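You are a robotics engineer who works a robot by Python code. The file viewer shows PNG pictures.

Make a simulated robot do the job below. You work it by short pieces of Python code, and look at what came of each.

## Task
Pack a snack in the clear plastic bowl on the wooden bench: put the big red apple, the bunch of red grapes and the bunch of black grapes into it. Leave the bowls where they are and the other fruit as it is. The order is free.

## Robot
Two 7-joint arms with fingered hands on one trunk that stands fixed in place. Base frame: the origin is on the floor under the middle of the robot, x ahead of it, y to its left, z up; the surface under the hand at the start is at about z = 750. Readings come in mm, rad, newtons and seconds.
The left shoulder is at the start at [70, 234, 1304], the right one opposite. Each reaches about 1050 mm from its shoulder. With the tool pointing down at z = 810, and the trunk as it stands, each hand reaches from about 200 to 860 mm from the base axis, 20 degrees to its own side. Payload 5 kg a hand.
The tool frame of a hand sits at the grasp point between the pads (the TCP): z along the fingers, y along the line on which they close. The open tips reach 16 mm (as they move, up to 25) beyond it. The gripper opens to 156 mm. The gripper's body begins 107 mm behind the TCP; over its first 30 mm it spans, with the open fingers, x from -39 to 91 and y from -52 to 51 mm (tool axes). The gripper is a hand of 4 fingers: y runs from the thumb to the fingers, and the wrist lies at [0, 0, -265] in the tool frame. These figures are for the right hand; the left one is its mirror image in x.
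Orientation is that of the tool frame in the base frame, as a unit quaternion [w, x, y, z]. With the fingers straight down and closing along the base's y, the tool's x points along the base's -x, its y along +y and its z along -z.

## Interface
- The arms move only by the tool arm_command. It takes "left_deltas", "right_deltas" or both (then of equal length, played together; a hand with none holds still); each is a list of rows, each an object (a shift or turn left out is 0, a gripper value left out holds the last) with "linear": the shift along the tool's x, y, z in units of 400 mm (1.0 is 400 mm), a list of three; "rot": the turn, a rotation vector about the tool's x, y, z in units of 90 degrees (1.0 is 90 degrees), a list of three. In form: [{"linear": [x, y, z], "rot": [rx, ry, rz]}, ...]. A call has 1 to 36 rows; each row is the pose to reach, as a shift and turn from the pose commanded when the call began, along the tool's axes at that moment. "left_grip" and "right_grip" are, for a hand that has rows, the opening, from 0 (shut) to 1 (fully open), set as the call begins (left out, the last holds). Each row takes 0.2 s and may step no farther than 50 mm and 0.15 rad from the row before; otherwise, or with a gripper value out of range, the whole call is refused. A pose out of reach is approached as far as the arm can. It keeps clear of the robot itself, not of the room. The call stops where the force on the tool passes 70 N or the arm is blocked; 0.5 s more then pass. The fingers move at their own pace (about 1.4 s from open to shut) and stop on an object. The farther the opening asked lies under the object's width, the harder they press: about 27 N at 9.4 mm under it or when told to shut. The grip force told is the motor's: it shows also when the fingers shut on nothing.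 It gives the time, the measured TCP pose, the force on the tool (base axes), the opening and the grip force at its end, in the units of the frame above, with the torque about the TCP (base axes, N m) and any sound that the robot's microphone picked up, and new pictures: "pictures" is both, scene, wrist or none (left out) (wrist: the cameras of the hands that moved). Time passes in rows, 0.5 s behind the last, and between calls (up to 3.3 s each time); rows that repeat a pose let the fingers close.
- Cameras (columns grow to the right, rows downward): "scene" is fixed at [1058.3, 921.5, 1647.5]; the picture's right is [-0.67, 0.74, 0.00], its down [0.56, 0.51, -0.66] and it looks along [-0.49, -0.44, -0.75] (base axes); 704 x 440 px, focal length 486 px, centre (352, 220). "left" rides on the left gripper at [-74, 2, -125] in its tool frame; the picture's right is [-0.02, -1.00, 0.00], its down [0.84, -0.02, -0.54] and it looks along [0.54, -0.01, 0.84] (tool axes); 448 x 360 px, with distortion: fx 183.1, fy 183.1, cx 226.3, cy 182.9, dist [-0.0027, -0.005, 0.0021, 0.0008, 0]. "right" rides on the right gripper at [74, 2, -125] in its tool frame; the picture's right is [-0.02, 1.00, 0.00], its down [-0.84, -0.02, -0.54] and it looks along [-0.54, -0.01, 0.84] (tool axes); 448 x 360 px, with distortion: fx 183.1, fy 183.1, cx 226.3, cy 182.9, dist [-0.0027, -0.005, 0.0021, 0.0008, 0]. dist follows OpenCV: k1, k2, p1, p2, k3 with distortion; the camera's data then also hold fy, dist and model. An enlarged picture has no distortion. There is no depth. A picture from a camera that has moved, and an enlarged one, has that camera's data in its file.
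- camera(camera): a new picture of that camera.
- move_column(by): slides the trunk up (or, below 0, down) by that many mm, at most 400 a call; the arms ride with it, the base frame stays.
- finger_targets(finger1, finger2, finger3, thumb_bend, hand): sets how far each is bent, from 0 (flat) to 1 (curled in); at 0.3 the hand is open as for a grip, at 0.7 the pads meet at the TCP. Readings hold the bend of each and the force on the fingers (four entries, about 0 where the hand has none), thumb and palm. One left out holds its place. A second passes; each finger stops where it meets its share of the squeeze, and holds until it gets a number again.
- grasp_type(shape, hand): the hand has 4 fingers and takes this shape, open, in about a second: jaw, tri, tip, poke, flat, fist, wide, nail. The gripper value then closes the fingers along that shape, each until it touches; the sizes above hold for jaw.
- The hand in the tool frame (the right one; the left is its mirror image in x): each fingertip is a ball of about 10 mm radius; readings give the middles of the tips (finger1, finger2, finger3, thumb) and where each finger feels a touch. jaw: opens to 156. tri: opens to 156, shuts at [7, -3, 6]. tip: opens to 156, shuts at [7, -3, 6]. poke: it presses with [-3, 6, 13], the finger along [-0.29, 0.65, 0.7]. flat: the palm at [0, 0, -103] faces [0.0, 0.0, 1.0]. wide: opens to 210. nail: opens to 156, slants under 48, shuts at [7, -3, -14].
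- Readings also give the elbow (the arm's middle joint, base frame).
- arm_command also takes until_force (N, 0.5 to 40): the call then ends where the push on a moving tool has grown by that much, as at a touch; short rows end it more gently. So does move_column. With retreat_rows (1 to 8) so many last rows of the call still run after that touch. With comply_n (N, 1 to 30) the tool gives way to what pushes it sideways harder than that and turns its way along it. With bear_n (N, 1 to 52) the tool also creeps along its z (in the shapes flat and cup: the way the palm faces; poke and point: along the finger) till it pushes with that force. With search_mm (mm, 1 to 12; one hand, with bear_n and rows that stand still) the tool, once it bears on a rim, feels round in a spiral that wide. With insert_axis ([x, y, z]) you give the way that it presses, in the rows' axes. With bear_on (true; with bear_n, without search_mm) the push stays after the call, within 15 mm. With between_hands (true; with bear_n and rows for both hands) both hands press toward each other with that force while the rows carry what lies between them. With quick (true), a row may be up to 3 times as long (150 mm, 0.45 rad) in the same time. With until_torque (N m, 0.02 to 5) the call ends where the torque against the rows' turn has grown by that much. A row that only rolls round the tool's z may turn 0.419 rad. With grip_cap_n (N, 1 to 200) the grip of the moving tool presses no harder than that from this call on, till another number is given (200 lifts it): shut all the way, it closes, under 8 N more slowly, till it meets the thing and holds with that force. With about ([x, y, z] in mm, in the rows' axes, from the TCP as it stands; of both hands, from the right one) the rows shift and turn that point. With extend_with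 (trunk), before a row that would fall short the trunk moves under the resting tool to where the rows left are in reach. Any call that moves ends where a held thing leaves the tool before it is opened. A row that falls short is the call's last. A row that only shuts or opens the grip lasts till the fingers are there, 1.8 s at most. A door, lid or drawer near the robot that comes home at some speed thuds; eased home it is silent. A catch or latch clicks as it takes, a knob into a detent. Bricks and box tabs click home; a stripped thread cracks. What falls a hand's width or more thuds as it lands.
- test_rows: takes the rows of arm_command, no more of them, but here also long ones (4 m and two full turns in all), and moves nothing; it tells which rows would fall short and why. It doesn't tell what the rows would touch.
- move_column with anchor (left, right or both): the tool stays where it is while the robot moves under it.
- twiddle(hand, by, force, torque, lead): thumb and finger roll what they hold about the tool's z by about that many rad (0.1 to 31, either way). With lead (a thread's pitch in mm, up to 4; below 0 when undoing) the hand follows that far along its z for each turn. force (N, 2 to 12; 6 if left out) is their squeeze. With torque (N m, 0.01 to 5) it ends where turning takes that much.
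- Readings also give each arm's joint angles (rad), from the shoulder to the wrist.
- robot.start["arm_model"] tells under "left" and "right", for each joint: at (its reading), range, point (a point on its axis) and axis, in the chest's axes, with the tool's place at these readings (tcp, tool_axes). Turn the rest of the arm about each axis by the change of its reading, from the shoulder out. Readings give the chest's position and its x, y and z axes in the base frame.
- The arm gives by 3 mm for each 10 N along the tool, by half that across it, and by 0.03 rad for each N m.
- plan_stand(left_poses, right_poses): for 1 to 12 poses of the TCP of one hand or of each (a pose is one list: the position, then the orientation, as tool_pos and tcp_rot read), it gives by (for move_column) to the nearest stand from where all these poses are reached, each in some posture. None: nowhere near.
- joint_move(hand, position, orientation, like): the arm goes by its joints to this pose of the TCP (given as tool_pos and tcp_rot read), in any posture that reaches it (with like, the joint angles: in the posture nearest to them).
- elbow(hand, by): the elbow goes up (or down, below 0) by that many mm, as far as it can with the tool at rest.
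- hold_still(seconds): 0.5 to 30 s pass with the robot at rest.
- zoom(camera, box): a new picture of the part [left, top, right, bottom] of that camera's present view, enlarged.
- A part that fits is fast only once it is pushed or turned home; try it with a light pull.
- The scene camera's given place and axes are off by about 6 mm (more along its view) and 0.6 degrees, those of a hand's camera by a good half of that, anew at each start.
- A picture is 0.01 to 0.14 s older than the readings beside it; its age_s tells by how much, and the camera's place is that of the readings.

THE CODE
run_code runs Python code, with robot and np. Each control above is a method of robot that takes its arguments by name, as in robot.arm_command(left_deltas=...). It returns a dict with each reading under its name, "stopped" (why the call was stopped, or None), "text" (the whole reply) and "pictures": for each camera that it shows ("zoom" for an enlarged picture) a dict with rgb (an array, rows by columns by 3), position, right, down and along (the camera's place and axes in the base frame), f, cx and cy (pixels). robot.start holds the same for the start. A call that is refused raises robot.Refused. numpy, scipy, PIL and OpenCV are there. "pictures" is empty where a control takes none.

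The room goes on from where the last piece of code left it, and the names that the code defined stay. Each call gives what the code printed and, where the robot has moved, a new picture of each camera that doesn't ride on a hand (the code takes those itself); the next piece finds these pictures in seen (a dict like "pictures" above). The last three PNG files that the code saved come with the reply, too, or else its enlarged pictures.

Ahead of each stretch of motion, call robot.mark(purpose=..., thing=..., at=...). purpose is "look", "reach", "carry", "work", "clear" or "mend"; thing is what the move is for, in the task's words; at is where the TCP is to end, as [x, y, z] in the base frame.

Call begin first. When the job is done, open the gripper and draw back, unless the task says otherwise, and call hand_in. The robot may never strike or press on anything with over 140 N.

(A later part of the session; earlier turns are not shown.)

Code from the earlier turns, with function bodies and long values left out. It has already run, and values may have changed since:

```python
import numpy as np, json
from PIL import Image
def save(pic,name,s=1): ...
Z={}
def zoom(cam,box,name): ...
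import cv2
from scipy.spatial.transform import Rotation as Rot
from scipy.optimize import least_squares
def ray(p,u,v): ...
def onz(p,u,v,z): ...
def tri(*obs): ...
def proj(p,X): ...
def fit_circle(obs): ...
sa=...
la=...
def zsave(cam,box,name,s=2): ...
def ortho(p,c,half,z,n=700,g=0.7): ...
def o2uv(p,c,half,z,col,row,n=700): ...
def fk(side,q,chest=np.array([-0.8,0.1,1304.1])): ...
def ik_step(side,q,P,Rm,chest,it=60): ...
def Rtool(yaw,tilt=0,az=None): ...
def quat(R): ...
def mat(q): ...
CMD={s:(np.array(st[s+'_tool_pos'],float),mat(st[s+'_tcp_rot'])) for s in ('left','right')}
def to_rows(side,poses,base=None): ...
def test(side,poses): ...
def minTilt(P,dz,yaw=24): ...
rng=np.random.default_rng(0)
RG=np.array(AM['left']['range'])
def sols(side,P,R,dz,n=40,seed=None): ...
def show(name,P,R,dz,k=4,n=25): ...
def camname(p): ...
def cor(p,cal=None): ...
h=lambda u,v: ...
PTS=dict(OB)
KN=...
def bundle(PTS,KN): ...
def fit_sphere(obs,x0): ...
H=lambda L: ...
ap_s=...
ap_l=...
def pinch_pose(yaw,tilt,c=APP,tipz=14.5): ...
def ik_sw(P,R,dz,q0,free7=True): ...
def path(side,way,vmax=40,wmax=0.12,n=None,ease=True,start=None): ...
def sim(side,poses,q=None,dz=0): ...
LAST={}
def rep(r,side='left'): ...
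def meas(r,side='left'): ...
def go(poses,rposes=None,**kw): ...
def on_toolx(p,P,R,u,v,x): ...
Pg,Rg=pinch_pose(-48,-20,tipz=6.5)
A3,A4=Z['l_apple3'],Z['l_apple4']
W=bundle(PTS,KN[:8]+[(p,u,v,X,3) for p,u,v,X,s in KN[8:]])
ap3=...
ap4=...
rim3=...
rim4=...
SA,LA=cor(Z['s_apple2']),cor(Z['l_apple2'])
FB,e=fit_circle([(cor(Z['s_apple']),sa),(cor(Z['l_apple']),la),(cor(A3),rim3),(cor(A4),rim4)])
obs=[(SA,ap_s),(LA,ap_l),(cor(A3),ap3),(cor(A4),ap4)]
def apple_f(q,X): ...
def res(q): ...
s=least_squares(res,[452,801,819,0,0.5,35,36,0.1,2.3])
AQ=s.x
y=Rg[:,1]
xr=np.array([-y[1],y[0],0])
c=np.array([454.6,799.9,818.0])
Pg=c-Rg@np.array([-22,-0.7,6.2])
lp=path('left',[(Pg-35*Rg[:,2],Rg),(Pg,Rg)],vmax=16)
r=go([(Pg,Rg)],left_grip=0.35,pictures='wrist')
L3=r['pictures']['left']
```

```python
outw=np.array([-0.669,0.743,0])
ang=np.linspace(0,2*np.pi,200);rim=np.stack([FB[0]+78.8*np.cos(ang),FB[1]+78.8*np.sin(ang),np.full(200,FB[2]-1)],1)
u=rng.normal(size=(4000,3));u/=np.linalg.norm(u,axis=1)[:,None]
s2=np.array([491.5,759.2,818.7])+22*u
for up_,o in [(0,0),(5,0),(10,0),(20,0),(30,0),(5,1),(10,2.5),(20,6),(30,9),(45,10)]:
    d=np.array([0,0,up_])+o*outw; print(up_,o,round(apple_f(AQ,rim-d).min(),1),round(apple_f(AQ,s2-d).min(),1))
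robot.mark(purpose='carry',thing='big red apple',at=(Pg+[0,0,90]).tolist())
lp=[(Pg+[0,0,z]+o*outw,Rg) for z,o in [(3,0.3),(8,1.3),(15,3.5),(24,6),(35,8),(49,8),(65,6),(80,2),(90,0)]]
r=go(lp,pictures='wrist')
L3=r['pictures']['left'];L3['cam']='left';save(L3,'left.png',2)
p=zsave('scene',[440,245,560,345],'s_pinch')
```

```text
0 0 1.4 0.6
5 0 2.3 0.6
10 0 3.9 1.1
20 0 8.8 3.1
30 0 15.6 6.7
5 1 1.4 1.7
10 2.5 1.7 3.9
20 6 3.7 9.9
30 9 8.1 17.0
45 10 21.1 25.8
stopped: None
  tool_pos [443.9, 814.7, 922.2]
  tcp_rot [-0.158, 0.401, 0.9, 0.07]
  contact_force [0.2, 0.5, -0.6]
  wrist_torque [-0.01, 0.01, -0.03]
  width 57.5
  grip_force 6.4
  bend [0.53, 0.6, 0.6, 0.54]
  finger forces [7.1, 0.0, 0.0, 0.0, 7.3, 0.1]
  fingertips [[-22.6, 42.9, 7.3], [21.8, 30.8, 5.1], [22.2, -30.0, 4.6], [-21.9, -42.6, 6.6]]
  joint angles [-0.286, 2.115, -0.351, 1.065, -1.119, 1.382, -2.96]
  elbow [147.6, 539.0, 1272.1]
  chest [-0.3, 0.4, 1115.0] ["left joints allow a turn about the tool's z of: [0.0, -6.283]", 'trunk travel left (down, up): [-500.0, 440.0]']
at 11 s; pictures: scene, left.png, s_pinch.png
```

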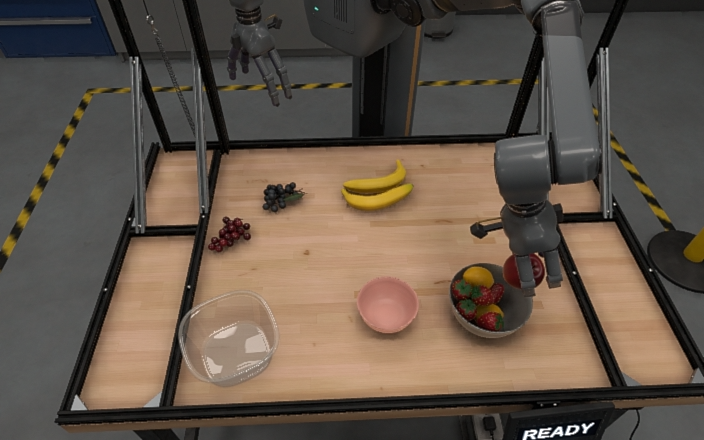

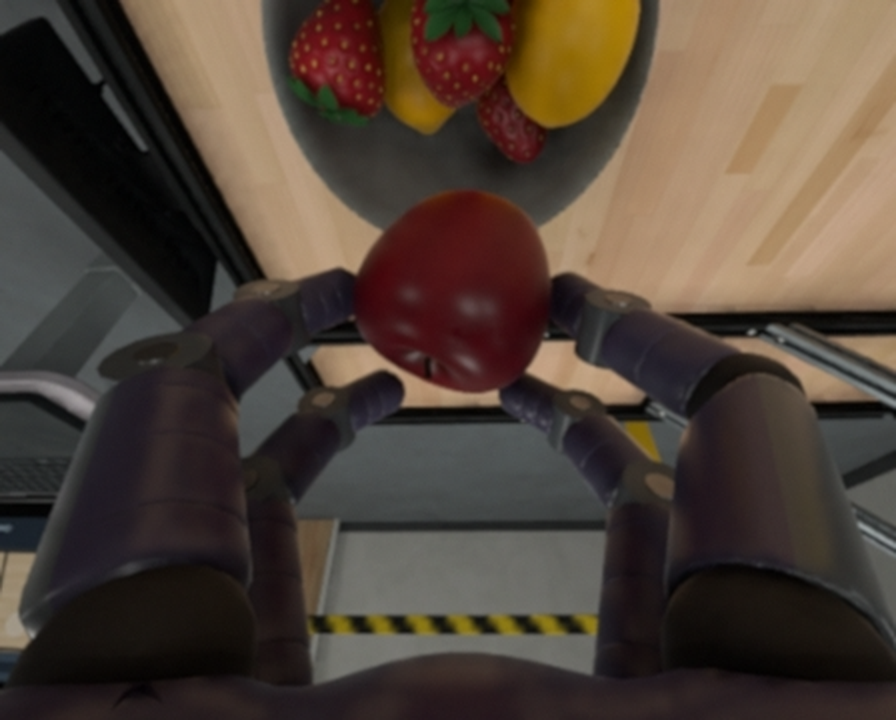

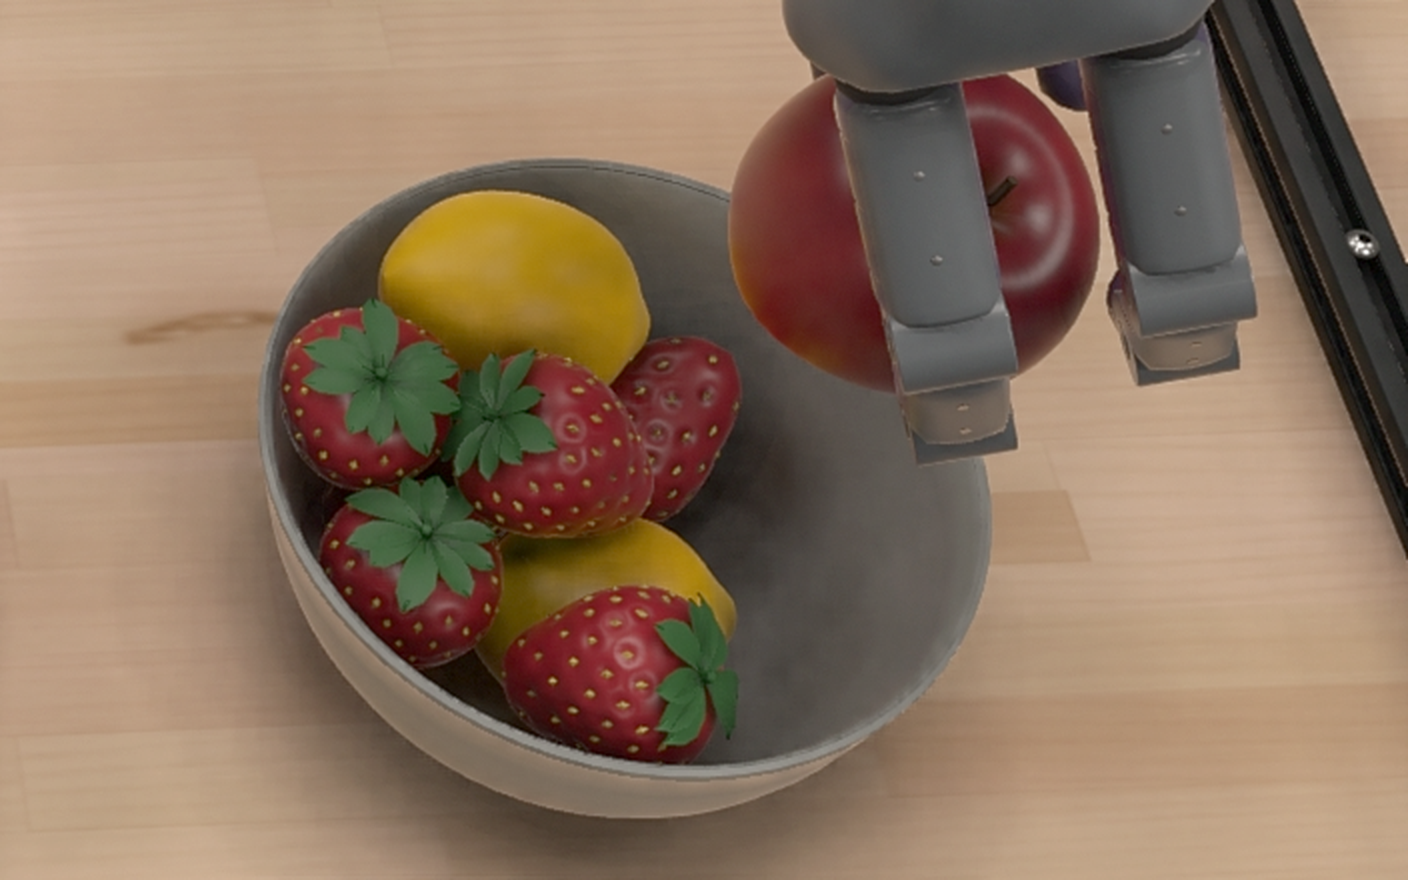

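```python
Pm,Rm=meas(r)
for nm,uv,x in [('.53 f1 PIP',(155,353),-34),('f1 DIP',(268,288),-33),('th DIP',(620,301),-33),('.6 f2 PIP',(257,480),10),('f2 DIP',(322,398),11),('f3 PIP',(657,484),10),('f3 DIP',(579,401),11),('.72 f2 PIP',(273,472),10),('f3 PIP',(636,477),10),('f2 DIP',(362,400),11),('f3 DIP',(543,404),11)]:
    print(nm,on_toolx(L3,Pm,Rm,*h(*uv),x))
# apple in the tool frame
Pgm=np.array([441.6,814.2,831.4]);Rgm=mat([-0.16,0.4,0.9,0.069])
ua=rng.normal(size=(1500,3));ua/=np.linalg.norm(ua,axis=1)[:,None]
t=np.linspace(25,50,251);f=apple_f(AQ,AQ[:3]+ua[:,None,:]*t[None,:,None]);AS=AQ[:3]+ua*t[np.argmax(f>0,1)][:,None]
AT=(AS-Pgm)@Rgm; print('apple in tool',AT.min(0),AT.max(0))
ax=np.array([AQ[3],AQ[4],1]);ax/=np.linalg.norm(ax);AXT=ax@Rgm;print(AXT)
```

```text
.53 f1 PIP [-34.    63.73 -55.68]
f1 DIP [-33.    56.73 -15.14]
th DIP [-33.   -49.93 -21.45]
.6 f2 PIP [ 10.    55.16 -52.81]
f2 DIP [ 11.    48.29 -13.64]
f3 PIP [ 10.   -59.87 -53.08]
f3 DIP [ 11.   -49.   -13.76]
.72 f2 PIP [ 10.    51.78 -49.87]
f3 PIP [ 10.   -54.79 -50.61]
f2 DIP [ 11.    33.05 -14.61]
f3 DIP [ 11.   -34.83 -15.83]
apple in tool [-56.98 -36.36 -29.8 ] [17.28 36.78 46.04]
[ 0.57  0.39 -0.73]
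at 11 s; pictures: none, as the robot has not moved
```

```python
from scipy.spatial import cKDTree
from scipy.optimize import minimize
BC=np.array([887.,462.]);BYAW=-20.5;ZT=751.
def bowl_pts(c=None,yaw=None):
    c=BC if c is None else c;yaw=BYAW if yaw is None else yaw
    th=np.linspace(0,2*np.pi,240,endpoint=False);rr=(np.abs(np.cos(th))**3+np.abs(np.sin(th))**3)**(-1/3)
    prof=np.array([(0,3),(55,3),(61,6),(63,11),(75.5,70),(78,73),(79,83),(86,83),(86,77)],float)
    s=np.r_[0,np.cumsum(np.linalg.norm(np.diff(prof,axis=0),axis=1))];ss=np.arange(0,s[-1],2.)
    a=np.interp(ss,s,prof[:,0]);hh=np.interp(ss,s,prof[:,1]);t=th+np.radians(yaw)
    return np.stack([(c[0]+np.outer(a,rr*np.cos(t))).ravel(),(c[1]+np.outer(a,rr*np.sin(t))).ravel(),np.repeat(ZT+hh,240)],1)
BP=bowl_pts();BT=cKDTree(BP)
def bowl_d(X):
    d=BT.query(X)[0];D=(X[:,:2]-BC)@Rot.from_euler('z',BYAW,degrees=True).as_matrix()[:2,:2]
    a=(np.abs(D)**3).sum(1)**(1/3);hh=X[:,2]-ZT
    inside=(hh>83)|((hh>3)&(a<np.interp(hh,[3,6,11,70,73,83],[55,61,63,75.5,78,79])))
    return np.where(inside,d,-d)
YT=[10.5,30.4,42.7,52,88]
def finger(x,yt):
    s=np.sign(yt);a=abs(yt)
    J=np.array([(40,-112),(np.interp(a,YT,[53,57.5,63.5,69,70]),np.interp(a,YT,[-50,-53,-55.5,-57,-60])),(np.interp(a,YT,[34,48.5,55,63,83]),np.interp(a,YT,[-15,-14,-16,-17,-23])),(a,6.5)])
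    S=[]
    for k,n,rad in ((0,7,12.5),(1,6,11.5),(2,4,10.5)):
        for t in np.linspace(0,1,n): 
            y,z=J[k]+(J[k+1]-J[k])*t;S.append((x,s*y,z,rad))
    for k in (1,2):
        for dx in (-4.5,4.5): S.append((x+dx,s*J[k][0],J[k][1],11.5))
    return np.array(S)
def hand(y1,y2,y3,yt): return np.vstack([finger(-22,y1),finger(22,y2),finger(22,-y3),finger(-22,-yt)])
def hand_clear(Hs,P,R): return (bowl_d(P+Hs[:,:3]@R.T)-Hs[:,3]).min()
CH=np.array([-0.3,0.3,1115.])
QN=np.array([1.35,0.65,-1.2,0.7,-2.0,1.1,-1.1])
def reach(P,R,q0=QN):
    q,e,pts=ik_step('left',q0,np.array(P,float),R,CH,it=40);return q,e
# picture check of the bowl model
p=cor(Z['s_clear2']);im=np.array(Image.open('s_clear2.png'))
for hh in (3,83):
    sel=BP[(np.abs(BP[:,2]-ZT-hh)<0.01)];D=(sel[:,:2]-BC)@Rot.from_euler('z',BYAW,degrees=True).as_matrix()[:2,:2];a=(np.abs(D)**3).sum(1)**(1/3)
    for uv in proj(p,sel[(a>a.max()-0.5)|((hh>50)&(a<a.min()+0.5))][::3])*2: cv2.circle(im,(int(uv[0]),int(uv[1])),2,(0,255,0),-1)
Image.fromarray(im).save('bm.png')
Hc=hand(43,31,31,43);Ho=hand(50,31,31,50);Ho2=hand(50,50,50,50)
dirf=np.array([np.cos(np.radians(24.5)),np.sin(np.radians(24.5)),0])
for tilt in (14,17,20,23,26,30):
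    R=Rtool(24.5,tilt)
    for off in (0,10,20,28,35):
        A=AT@R.T;P=np.r_[BC,0]+off*dirf-R@np.array([-20,0,8]);P[2]=ZT+3.5-A[:,2].min()
        q,e=reach(P,R)
        print(tilt,off,np.round(P),'apple',round(bowl_d((P+A)[A[:,2]>A[:,2].min()+12]).min(),1),'hand',round(hand_clear(Hc,P,R),1),round(hand_clear(Ho,P,R),1),round(hand_clear(Ho2,P,R),1),'reach',round(e,1),round(q[3],2))
```

```text
14 0 [868. 453. 793.] apple 12.5 hand -10.3 -10.3 -19.2 reach 0.2 0.34
14 10 [877. 457. 793.] apple 12.5 hand -5.8 -5.8 -12.9 reach 3.7 0.05
14 20 [886. 461. 793.] apple 11.2 hand -0.2 -0.2 -5.8 reach 8.7 0.25
14 28 [893. 465. 793.] apple 4.9 hand 2.8 -1.4 -1.4 reach 29.7 0.05
14 35 [899. 468. 793.] apple -1.6 hand -1.7 -5.7 -5.7 reach 37.7 0.05
17 0 [867. 453. 792.] apple 12.5 hand -12.1 -12.1 -20.2 reach 0.0 0.51
17 10 [877. 457. 792.] apple 12.5 hand -9.5 -9.5 -13.5 reach 0.1 0.39
17 20 [886. 461. 792.] apple 10.9 hand -3.2 -3.2 -7.1 reach 0.1 0.2
17 28 [893. 465. 792.] apple 4.6 hand 2.2 -0.7 -4.1 reach 21.7 0.05
17 35 [899. 468. 792.] apple -1.7 hand -0.9 -5.1 -5.1 reach 21.6 0.25
20 0 [867. 453. 790.] apple 12.5 hand -14.1 -14.1 -21.2 reach 0.1 0.63
20 10 [877. 457. 790.] apple 12.5 hand -12.5 -12.5 -14.7 reach 0.0 0.53
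20 20 [886. 461. 790.] apple 10.5 hand -5.2 -5.2 -10.2 reach 0.0 0.42
20 28 [893. 465. 790.] apple 4.2 hand 0.3 0.1 -7.4 reach 0.0 0.3
20 35 [899. 468. 790.] apple -2.0 hand -0.2 -4.3 -4.3 reach 0.1 0.1
23 0 [867. 453. 789.] apple 12.6 hand -16.0 -16.0 -22.1 reach 0.0 0.73
23 10 [877. 457. 789.] apple 12.6 hand -14.4 -14.4 -16.6 reach 0.1 0.65
23 20 [886. 461. 789.] apple 10.3 hand -7.1 -7.1 -14.9 reach 0.2 0.56
23 28 [893. 465. 789.] apple 3.9 hand -1.9 -1.9 -9.3 reach 0.0 0.47
23 35 [899. 468. 789.] apple -2.3 hand 0.5 -3.5 -5.0 reach 0.1 0.39
26 0 [867. 453. 788.] apple 12.6 hand -18.6 -18.6 -25.0 reach 0.1 0.81
26 10 [877. 457. 788.] apple 12.6 hand -15.9 -15.9 -18.4 reach 0.0 0.74
26 20 [886. 461. 788.] apple 10.1 hand -9.4 -9.4 -14.9 reach 0.0 0.66
26 28 [893. 465. 788.] apple 3.7 hand -4.9 -4.9 -10.9 reach 0.1 0.59
26 35 [899. 468. 788.] apple -2.6 hand -0.4 -2.8 -6.7 reach 0.0 0.53
30 0 [868. 453. 786.] apple 12.6 hand -22.4 -22.4 -27.0 reach 0.1 0.91
30 10 [877. 457. 786.] apple 12.6 hand -19.5 -19.5 -21.9 reach 0.1 0.84
30 20 [886. 461. 786.] apple 10.0 hand -13.6 -13.6 -18.2 reach 0.0 0.78
30 28 [893. 465. 786.] apple 3.6 hand -7.7 -7.7 -14.4 reach 0.0 0.72
30 35 [899. 468. 786.] apple -2.7 hand -3.1 -3.1 -10.3 reach 0.1 0.66
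at 11 s; pictures: bm.png
```

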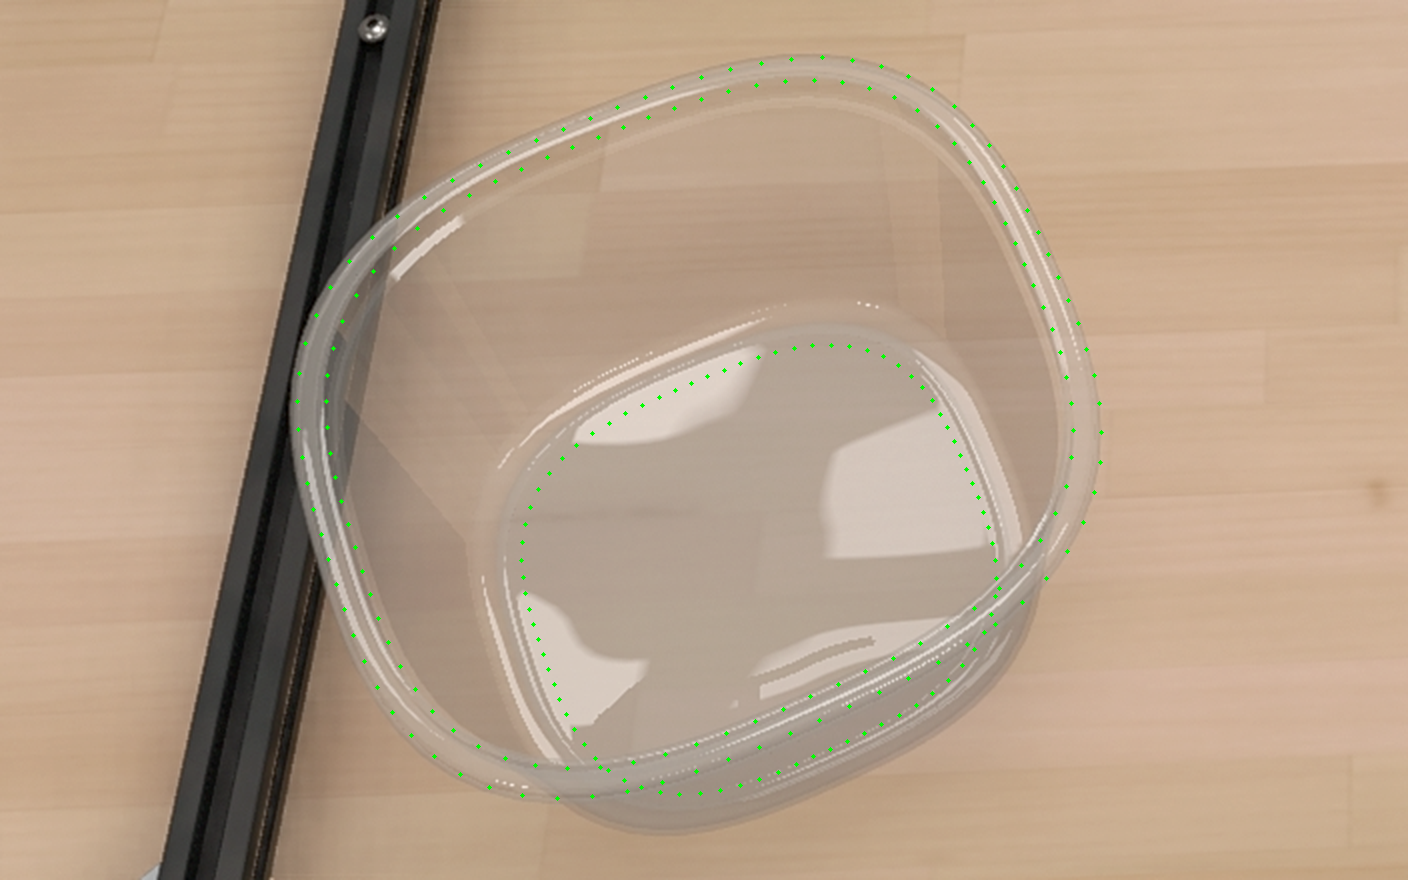

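```python
SH=CH+np.array([69.8,233.3,0])
for tilt,off in ((20,28),(20,20),(23,28),(26,28)):
    R=Rtool(24.5,tilt);P=np.r_[BC,790]+off*dirf-R@np.array([-20,0,8]);P[2]=790;q,e=reach(P,R);print(np.linalg.norm(P-265*R[:,2]-SH).round(1),q)
ATs=AT[::4]
def pose6(x): return x[:3].copy(),Rtool(x[3],x[4],x[5])
def cost(x,verbose=False):
    P,R=pose6(x);A=P+ATs@R.T;lo=A[:,2].min();drop=lo-ZT-3
    ca=bowl_d(A[A[:,2]>lo+12]).min();c1=hand_clear(Hc,P,R);c2=hand_clear(Ho,P,R)
    wd=np.linalg.norm(P-265*R[:,2]-SH);ctr=P+R@np.array([-20,0,8]);off=np.linalg.norm(ctr[:2]-BC)
    if verbose: print(np.round(x,1),'drop',round(drop,1),'clear',round(ca,1),round(c1,1),round(c2,1),'wd',round(wd),'apple',np.round(ctr),round(off))
    return -min(ca+1,c1,c2+1)+0.35*abs(drop-0.5)+2*max(0,0.5-drop)+max(0,wd-757)-0.03*off
for y0 in (-20,0,24,45,70):
    best=None
    for k in range(3):
        x0=np.r_[893,465,791,y0,21,20]+rng.normal(size=6)*[2,2,1,3,1,5]
        s=minimize(cost,x0,method='Nelder-Mead',options=dict(maxfev=900,initial_simplex=np.vstack([x0,x0+np.diag([4,4,3,8,3,10])])))
        if best is None or s.fun<best.fun:best=s
    cost(best.x,True)
```

```text
769.5 [ 1.41  0.49 -1.19  0.3  -1.98  1.18 -1.34]
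761.7 [ 1.39  0.56 -1.2   0.42 -1.98  1.2  -1.28]
757.4 [ 1.37  0.58 -1.21  0.48 -1.99  1.16 -1.25]
745.7 [ 1.35  0.64 -1.22  0.6  -2.02  1.12 -1.18]
[891.  470.1 796.5 -22.   22.9   6.6] drop 6.2 clear 6.5 3.4 1.7 wd 757 apple [911. 463. 796.] 24
[891.2 467.8 798.4 -21.2  23.2   2.2] drop 8.8 clear 5.9 3.9 2.8 wd 757 apple [912. 461. 798.] 25
[896.4 465.3 790.2  23.8  23.8  22.3] drop 2.2 clear 1.2 0.2 -0.8 wd 757 apple [916. 474. 791.] 32
[896.8 453.2 790.8  63.4  23.5  20.9] drop 0.9 clear 9.4 -0.8 -1.8 wd 755 apple [908. 472. 789.] 23
[898.3 462.1 789.2  61.1  24.7  28.3] drop 0.5 clear 2.6 -0.6 -1.8 wd 757 apple [910. 480. 789.] 29
at 11 s; pictures: none, as the robot has not moved
```

```python
Pb=np.array([891.,469.,797.]);Rb=Rtool(-22,23,5)
Ppb=Pb+np.array([-22,-2,95])
for s in np.linspace(0,1,11):
    P=Ppb+(Pb-Ppb)*s;print(np.round(P),round(hand_clear(Hc,P,Rb),1),round(bowl_d(P+AT@Rb.T).min(),1))
qn=np.array(LAST['r']['left_joint angles'])
qe,e=reach(Ppb,Rb,[1.4,0.62,-1.2,0.55,-2,1.2,-2]);print(qe,e)
for s in np.linspace(0,1,11):
    q=qn+(qe-qn)*s;p,R,pts,_=fk('left',q,CH);print(round(s,1),np.round(p),np.round(R[:,2],2),np.round(pts[3]))
mid=Rot.from_matrix(Rg@Rot.from_rotvec(0.5*Rot.from_matrix(Rg.T@Rb).as_rotvec()).as_matrix()).as_matrix()
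lp=path('left',[((650,655,935),mid),(Ppb,Rb)],vmax=36)
print(len(lp),test('left',lp)['text']);print(test('left',lp+[(Pb,Rb)])['text'])
for k in (4,8,12,15): print(k,test('left',lp[:k])['text'].split('\n')[0])
q=sim('left',lp,qn,-189)
```

```text
[869. 467. 892.] 45.1 53.5
[871. 467. 882.] 37.2 46.4
[873. 467. 873.] 30.0 40.0
[876. 468. 864.] 23.9 34.3
[878. 468. 854.] 19.7 29.6
[880. 468. 844.] 17.7 25.1
[882. 468. 835.] 15.4 20.9
[884. 468. 826.] 12.2 17.0
[887. 469. 816.] 7.0 13.0
[889. 469. 806.] 4.3 9.1
[891. 469. 797.] 3.3 5.2
[ 1.43  0.76 -1.13  0.71 -1.89  1.3  -2.05] 0.002873889553168437
0.0 [443. 815. 923.] [-0.23  0.25 -0.94] [ 148.  540. 1272.]
0.1 [415. 844. 895.] [-0.17  0.2  -0.97] [ 114.  561. 1238.]
0.2 [403. 853. 853.] [-0.11  0.14 -0.98] [  94.  576. 1196.]
0.3 [414. 845. 804.] [-0.06  0.08 -1.  ] [  89.  584. 1151.]
0.4 [447. 820. 758.] [-0.    0.02 -1.  ] [ 101.  585. 1107.]
0.5 [501. 780. 725.] [ 0.05 -0.02 -1.  ] [ 127.  579. 1070.]
0.6 [570. 729. 710.] [ 0.1  -0.05 -0.99] [ 165.  566. 1044.]
0.7 [648. 670. 719.] [ 0.16 -0.06 -0.99] [ 210.  546. 1032.]
0.8 [729. 605. 752.] [ 0.22 -0.05 -0.97] [ 259.  521. 1036.]
0.9 [804. 536. 811.] [ 0.3  -0.02 -0.95] [ 305.  490. 1055.]
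1.0 [869. 467. 892.] [ 0.39  0.03 -0.92] [ 344.  454. 1089.]
18 every row is in reach
left fingertips at the last pose, as now bent (base frame): [[905.0, 499.0, 901.0], [863.0, 504.0, 886.0], [842.0, 448.0, 875.0], [876.0, 420.0, 886.0]]
left hand would fall short: row 19 (row 19: joint 1, 2 at its end (1 is at the shoulder); short by 71.0 mm and 0.0 rad; another posture of the arm reaches the last pose; with extend_with the robot looks for a place from which the rows are in reach)
left fingertips at the last pose, as now bent (base frame): [[927.0, 501.0, 806.0], [885.0, 506.0, 791.0], [864.0, 450.0, 780.0], [898.0, 422.0, 791.0]]
4 every row is in reach
8 every row is in reach
12 every row is in reach
15 every row is in reach
[453. 807. 923.] [-0.3   2.12 -0.33  1.07 -1.11  1.38 -2.94] 0.1 [ 150.  539. 1272.] post 190
[475. 790. 926.] [-0.34  2.13 -0.28  1.06 -1.08  1.38 -2.89] 0.0 [ 157.  537. 1272.] post 198
[502. 770. 930.] [-0.38  2.14 -0.21  1.06 -1.04  1.37 -2.84] 0.0 [ 167.  534. 1273.] post 207
[529. 750. 932.] [-0.43  2.15 -0.16  1.05 -1.    1.36 -2.79] 0.0 [ 177.  530. 1273.] post 217
[556. 729. 933.] [-0.48  2.17 -0.1   1.05 -0.96  1.34 -2.74] 0.0 [ 188.  526. 1273.] post 228
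[583. 709. 934.] [-0.53  2.19 -0.05  1.04 -0.92  1.32 -2.68] 0.0 [ 199.  521. 1273.] post 239
[609. 688. 935.] [-0.58  2.21 -0.    1.03 -0.88  1.29 -2.63] 0.0 [ 211.  516. 1272.] post 251
[635. 667. 935.] [-0.63  2.23  0.04  1.02 -0.84  1.26 -2.58] 0.0 [ 223.  510. 1272.] post 264
[662. 646. 935.] [-0.67  2.26  0.08  1.01 -0.8   1.23 -2.54] 0.0 [ 235.  503. 1271.] post 276
[688. 624. 934.] [-0.72  2.29  0.12  1.   -0.77  1.19 -2.49] 0.0 [ 248.  496. 1269.] post 290
[713. 603. 931.] [-0.77  2.31  0.16  0.98 -0.73  1.15 -2.44] 0.0 [ 261.  488. 1266.] post 304
[739. 581. 927.] [-0.82  2.35  0.2   0.96 -0.7   1.11 -2.4 ] 0.0 [ 274.  480. 1262.] post 318
[764. 560. 922.] [-0.87  2.38  0.23  0.94 -0.66  1.07 -2.35] 0.0 [ 288.  471. 1257.] post 334
[790. 538. 916.] [-0.93  2.42  0.26  0.91 -0.63  1.03 -2.31] 0.0 [ 303.  460. 1251.] post 350
[815. 516. 909.] [-0.98  2.45  0.29  0.88 -0.6   0.98 -2.27] 0.0 [ 317.  449. 1243.] post 366
[840. 493. 902.] [-1.04  2.5   0.32  0.84 -0.57  0.94 -2.23] 0.0 [ 332.  437. 1234.] post 384
[860. 475. 895.] [-1.09  2.53  0.34  0.8  -0.54  0.91 -2.2 ] 0.0 [ 344.  425. 1225.] post 398
[869. 467. 892.] [-1.11  2.55  0.36  0.78 -0.54  0.9  -2.19] 0.2 [ 349.  421. 1219.] post 404
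at 11 s; pictures: scene
```

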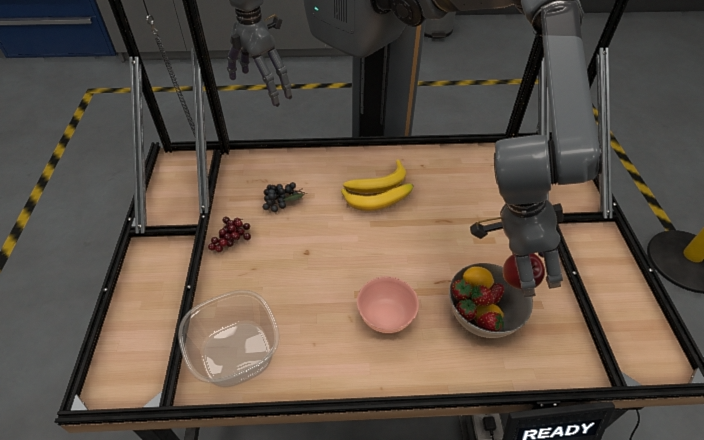

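```python
def T(poses): return test('left',poses)['text'].split('\n')[0][:150]
Pc,Rc=CMD['left']
Pb24,Rb24=pinch_pose(24,25,np.array([914,474,790.]))
print('A',T([(Pb24+[-25,-10,130],Rb24),(Pb24,Rb24)]))
print('B',T([(Ppb,Rb),(Pb,Rb)]))
print('C',T(path('left',[(Pb24+[-25,-10,130],Rb24),(Pb24,Rb24)])))
for P1,R1 in [((470,740,925),Rtool(-35,-5)),((480,700,915),Rtool(-30,0)),((500,720,905),Rtool(-25,10,20)),((560,690,905),Rtool(-22,20,20)),((600,620,900),Rtool(-22,23,5))]:
    ps=path('left',[(P1,R1),(Ppb,Rb),(Pb,Rb)]);print(P1,len(ps),T(ps))
def nullcurve(q,P,R,n=400,step=0.02):
    q=np.array(q,float);out=[];prev=None
    for i in range(n):
        q,e,pts=ik_step('left',q,P,R,CH,it=8);p,Rq,pts,axs=fk('left',q,CH)
        J=np.vstack([np.cross(axs,p-pts).T/1000,0.3*axs.T]);v=np.linalg.svd(J)[2][-1]
        if prev is None:
            if fk('left',q+0.01*v,CH)[2][3][2]>pts[3][2]:v=-v
        elif v@prev<0:v=-v
        prev=v;out.append((q.copy(),pts[3].copy(),e));q=q+step*v
        if np.any(q<RG[:,0]+.02) or np.any(q>RG[:,1]-.02) or pts[3][2]<1060:break
    return out
for P,R in [(Pc,Rc),(np.array([470,740,925.]),Rtool(-35,-5))]:
    o=nullcurve(qn,P,R);print(P)
    for q,e,err in o[::max(1,len(o)//10)]+[o[-1]]: print('  ',q,np.round(e),round(err,1))
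```

```text
A left hand would fall short: row 2 (row 2: joint 1, 2 at its end (1 is at the shoulder); short by 75.0 mm and 0.0 rad; another posture of the arm reach
B left hand would fall short: row 2 (row 2: joint 1, 2 at its end (1 is at the shoulder); short by 69.0 mm and 0.0 rad; another posture of the arm reach
C left hand would fall short: row 22, 23, 24, 25 (row 22: joint 1, 2 at its end (1 is at the shoulder); short by 8.0 mm and 0.0 rad; another posture of 
(470, 740, 925) 21 every row is in reach
(480, 700, 915) 21 every row is in reach
(500, 720, 905) 22 every row is in reach
(560, 690, 905) 23 every row is in reach
(600, 620, 900) 22 every row is in reach
[442.71 814.16 921.35]
   [-0.28  2.11 -0.36  1.07 -1.12  1.38 -2.96] [ 147.  540. 1272.] 0.0
   [-0.23  2.02 -0.25  1.06 -1.29  1.46 -2.93] [ 134.  554. 1249.] 0.1
   [-0.19  1.92 -0.13  1.06 -1.45  1.54 -2.91] [ 124.  565. 1223.] 0.0
   [-0.17  1.82 -0.    1.06 -1.6   1.62 -2.91] [ 117.  574. 1196.] 0.0
   [-0.2   1.74  0.15  1.06 -1.75  1.69 -2.92] [ 114.  579. 1171.] 0.1
   [-0.28  1.68  0.33  1.06 -1.85  1.74 -2.93] [ 113.  582. 1153.] 0.1
   [-0.42  1.65  0.52  1.06 -1.9   1.77 -2.93] [ 113.  583. 1143.] 0.1
   [-0.57  1.63  0.7   1.07 -1.93  1.79 -2.94] [ 113.  583. 1137.] 0.0
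   [-0.73  1.62  0.88  1.07 -1.96  1.8  -2.94] [ 113.  583. 1133.] 0.2
   [-0.89  1.61  1.05  1.07 -1.97  1.8  -2.95] [ 114.  583. 1130.] 0.0
   [-1.06  1.61  1.23  1.07 -1.98  1.81 -2.95] [ 114.  584. 1128.] 0.1
   [-1.12  1.61  1.3   1.07 -1.99  1.81 -2.95] [ 114.  584. 1127.] 0.1
[470. 740. 925.]
   [-0.07  2.06 -0.41  1.2  -1.    1.39 -2.7 ] [ 110.  550. 1266.] 0.0
   [ 0.06  1.87 -0.28  1.18 -1.29  1.54 -2.64] [  95.  572. 1213.] 0.0
   [ 0.27  1.69 -0.23  1.17 -1.55  1.69 -2.62] [  91.  583. 1157.] 0.1
   [ 0.58  1.62 -0.44  1.17 -1.67  1.76 -2.62] [  93.  585. 1134.] 0.0
   [ 0.89  1.6  -0.72  1.17 -1.7   1.78 -2.62] [  94.  585. 1127.] 0.0
   [ 1.2   1.59 -1.01  1.17 -1.71  1.79 -2.62] [  94.  586. 1124.] 0.1
   [ 1.5   1.59 -1.31  1.17 -1.72  1.79 -2.62] [  95.  586. 1122.] 0.1
   [ 1.8   1.59 -1.6   1.17 -1.73  1.8  -2.62] [  95.  586. 1120.] 0.1
   [ 2.1   1.59 -1.89  1.17 -1.74  1.8  -2.63] [  95.  586. 1118.] 0.2
   [ 2.4   1.6  -2.18  1.17 -1.75  1.81 -2.63] [  96.  586. 1116.] 0.0
   [ 2.71  1.6  -2.47  1.17 -1.77  1.82 -2.63] [  96.  586. 1112.] 0.1
   [ 2.78  1.61 -2.54  1.17 -1.78  1.82 -2.63] [  97.  585. 1111.] 0.2
at 11 s; pictures: scene
```

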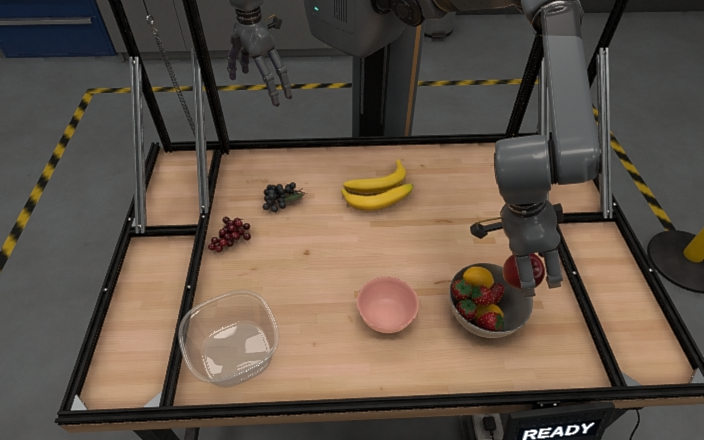

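```python
Pmid=Pb+np.array([-11,-1,48])
pole=SH+[0,353,0]
for P1,R1 in [((540,720,935),Rtool(-30,10,25)),((550,710,935),Rtool(-28,14,25)),((560,700,935),Rtool(-26,18,22)),((560,690,935),Rtool(-24,20,20))]:
    ps=path('left',[(P1,R1),((790,520,925),Rb),(Ppb+[-4,2,-4],Rb),(Pmid,Rb)],vmax=38,wmax=0.1)
    print(P1,len(ps),T(ps),'|',T(ps+[(Pb,Rb)]),[round(np.linalg.norm(P-265*R[:,2]-pole)) for P,R in ps[:11]])
print('over-branch to Pmid:',T(lp+[(Pmid,Rb)]))
for P,R in ps[-8:]: print(np.round(P),round(hand_clear(Hc,P,R),1),round(np.abs(bowl_d(P+AT@R.T)).min(),1))
```

```text
(540, 720, 935) 20 every row is in reach | every row is in reach [464, 459, 454, 450, 448, 449, 454, 463, 475, 491, 511]
(550, 710, 935) 20 every row is in reach | every row is in reach [462, 455, 446, 439, 435, 434, 439, 449, 463, 481, 503]
(560, 700, 935) 21 every row is in reach | every row is in reach [461, 451, 440, 430, 423, 419, 421, 428, 440, 457, 478]
(560, 690, 935) 21 every row is in reach | every row is in reach [460, 448, 434, 422, 413, 407, 407, 412, 424, 442, 464]
over-branch to Pmid: left hand would fall short: row 19 (row 19: joint 1, 2 at its end (1 is at the shoulder); short by 20.0 mm and 0.0 rad; another posture of the arm rea
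[719. 569. 930.] 113.8 88.7
[751. 547. 928.] 89.8 66.4
[782. 526. 926.] 76.2 55.8
[812. 503. 920.] 58.8 52.7
[843. 480. 906.] 44.3 54.3
[866. 469. 887.] 39.5 53.3
[877. 468. 860.] 22.5 32.1
[880. 468. 845.] 17.8 25.2
at 11 s; pictures: scene
```

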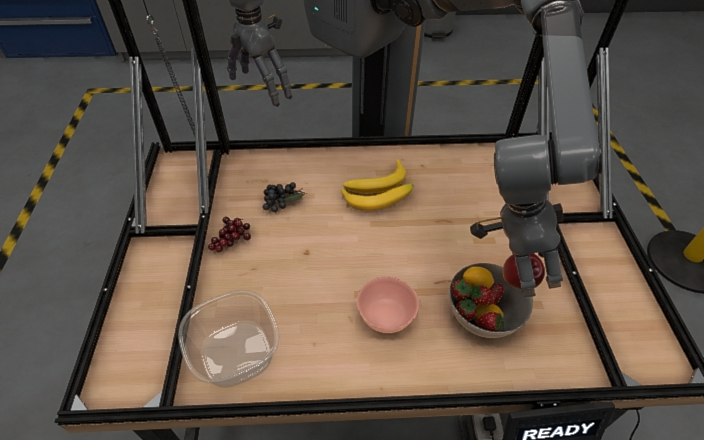

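```python
ps=path('left',[((550,710,935),Rtool(-28,14,25)),((790,520,925),Rb),(Ppb+[-4,2,-4],Rb),(Pmid,Rb)],vmax=34,wmax=0.09)
t1,t2=T(ps),T(ps+[(Pb,Rb)]);print(len(ps),t1,t2)
assert 'every' in t1 and 'every' in t2
robot.mark(purpose='carry',thing='big red apple',at=Pb.tolist())
r=go(ps,pictures='wrist')
L4=r['pictures']['left'];L4['cam']='left';save(L4,'left.png',2)
p=zsave('scene',[150,250,310,400],'s_put')
```

```text
23 every row is in reach every row is in reach
stopped: None
  tool_pos [880.6, 468.2, 845.5]
  tcp_rot [0.191, 0.187, 0.962, 0.056]
  contact_force [0.6, -0.5, -1.3]
  wrist_torque [-0.03, 0.04, 0.04]
  width 56.9
  grip_force 7.2
  bend [0.53, 0.62, 0.62, 0.54]
  finger forces [8.6, 0.1, 0.1, 0.0, 8.9, 0.0]
  fingertips [[-21.7, 43.0, 6.0], [22.2, 27.4, 4.6], [22.0, -27.1, 3.9], [-21.9, -42.6, 6.6]]
  joint angles [1.189, 0.609, -0.524, 0.668, -2.377, 1.363, -2.154]
  elbow [355.6, 422.0, 1030.5]
  chest [-0.5, -0.0, 1113.0] ["left joints allow a turn about the tool's z of: [0.873, -5.236]", 'trunk travel left (down, up): [-500.0, 440.0]']
at 18 s; pictures: scene, left.png, s_put.png
```

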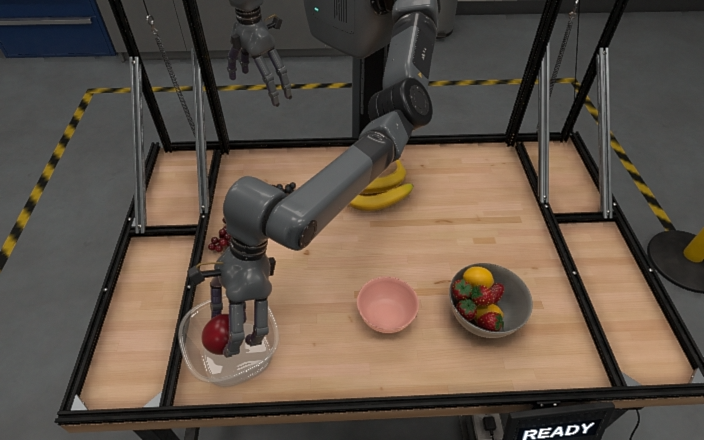

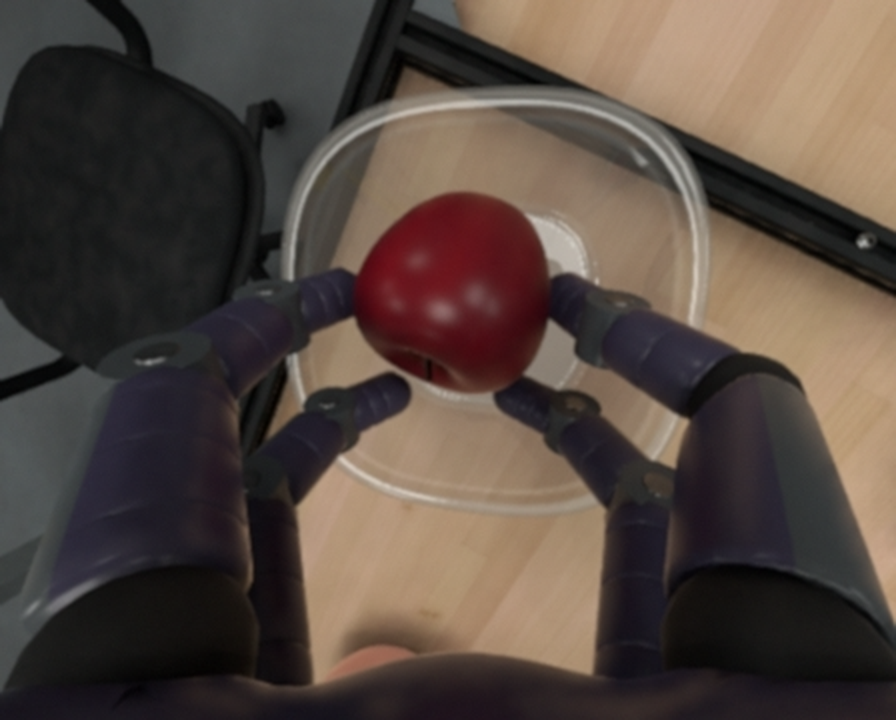

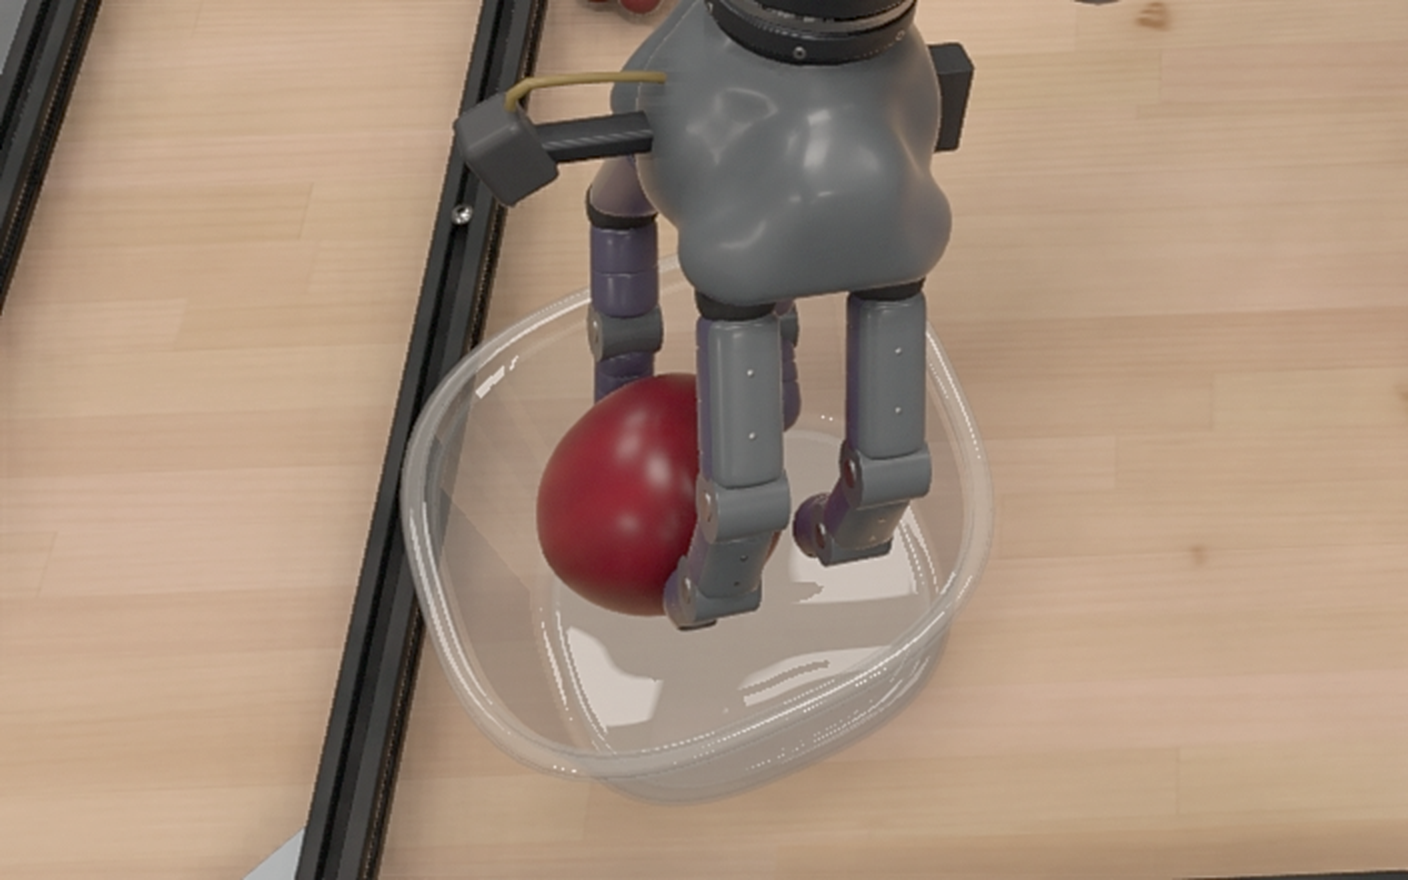

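```python
rimL=H([(282,250),(290,195),(320,143),(370,108),(440,92),(520,85),(590,89),(650,116),(690,165),(708,230),(710,290),(686,430),(660,470),(570,510),(500,515),(430,506),(375,487),(335,462),(290,395)])
rimS=H([(291,400),(310,310),(370,232),(480,160),(620,100),(760,60),(830,55),(910,72),(990,135),(1055,260),(1098,400),(1090,490),(1050,570),(560,803),(480,790),(400,735),(335,610),(300,490)])
def fit_rim(obs):
    def res(q):
        out=[]
        for p,pts in obs:
            for u,v in pts:
                X=onz(p,u,v,q[2]);D=(X[:2]-q[:2])@Rot.from_euler('z',q[3],degrees=True).as_matrix()[:2,:2]
                out.append((np.abs(D)**q[5]).sum()**(1/q[5])-q[4])
        return out
    s=least_squares(res,[887,462,832,-20.5,86,3]);return s.x,np.round(s.fun,1)
print(fit_rim([(cor(L4),rimL),(cor(Z['s_clear2']),rimS)]))
im=np.array(Image.open('left.png'));sel=BP[(np.abs(BP[:,2]-ZT-83)<0.01)]
for uv in proj(cor(L4),sel[::5])*2+0.5: cv2.circle(im,(int(uv[0]),int(uv[1])),1,(0,255,0),-1)
Image.fromarray(im).save('bm.png')
```

```text
(array([887.65, 459.31, 832.23, -20.29,  87.75,   2.84]), array([-0.2,  0.5,  0.5,  0.8,  0.7,  1.2,  1.4,  0.6, -0.2, -0.2,  0.9,  3.1,  2.4, -1.7, -0.2, -0.4, -2.2, -1.5,  2.3, -1.5, -0.7, -1. , -1.3,
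       -1. , -1. , -0.3,  0.8,  1.4,  0.5, -0. , -0.2,  0. ,  0.2, -0. , -0.6, -1.4, -1.5]))
at 18 s; pictures: bm.png
```

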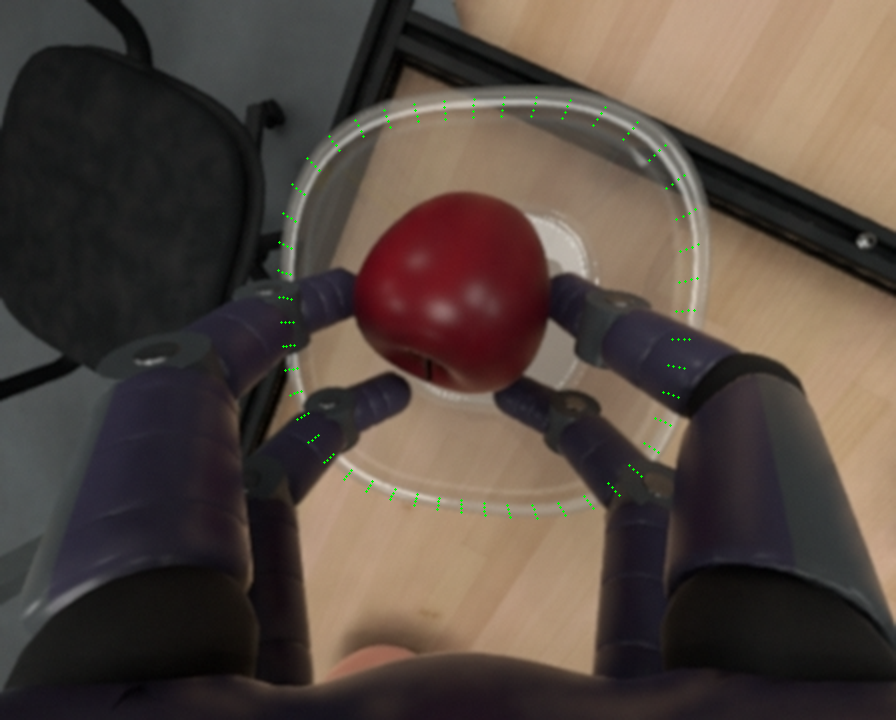

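```python
BC=np.array([888.,459.3]);BP=bowl_pts();BT=cKDTree(BP)
Pb=np.array([892.5,466.,791.])
Hc=hand(43,27.5,27.5,43);Ho=hand(49.5,27.5,27.5,49.5)
ps=path('left',[((888,465.8,812),Rb),(Pb,Rb)],vmax=9,ease=False)
for P,R in ps: A=P+AT@R.T;print(np.round(P),round(hand_clear(Hc,P,R),1),round(hand_clear(Ho,P,R),1),round(bowl_d(A).min(),1))
t1=T(ps);print(t1);assert 'every' in t1
robot.mark(purpose='carry',thing='big red apple',at=Pb.tolist())
r=go(ps,until_force=2.5,pictures='wrist')
L5=r['pictures']['left'];L5['cam']='left';save(L5,'left.png',2)
p=zsave('scene',[150,270,310,400],'s_put')
```

```text
[882. 467. 837.] 18.0 13.9 23.1
[884. 467. 830.] 15.1 10.4 19.5
[886. 466. 822.] 10.6 8.3 16.1
[887. 466. 814.] 6.5 6.0 12.8
[889. 466. 807.] 4.6 3.9 9.6
[891. 466. 799.] 3.7 1.8 6.4
[892. 466. 791.] 2.2 -1.2 0.9
every row is in reach
stopped: None
  tool_pos [892.0, 465.3, 792.4]
  tcp_rot [0.191, 0.187, 0.962, 0.056]
  contact_force [0.3, -0.8, -1.0]
  wrist_torque [0.01, -0.03, -0.01]
  width 56.9
  grip_force 6.2
  bend [0.53, 0.62, 0.62, 0.54]
  finger forces [8.7, 0.0, 0.0, 0.1, 9.0, 0.1]
  fingertips [[-21.7, 43.0, 6.0], [22.2, 27.4, 4.6], [22.0, -27.1, 3.9], [-21.9, -42.6, 6.6]]
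  joint angles [1.19, 0.548, -0.538, 0.522, -2.384, 1.248, -2.197]
  elbow [365.6, 402.8, 1027.1]
  chest [-0.5, -0.1, 1113.0] ["left joints allow a turn about the tool's z of: [0.698, -5.236]", 'trunk travel left (down, up): [-500.0, 440.0]']
at 20 s; pictures: scene, left.png, s_put.png
```

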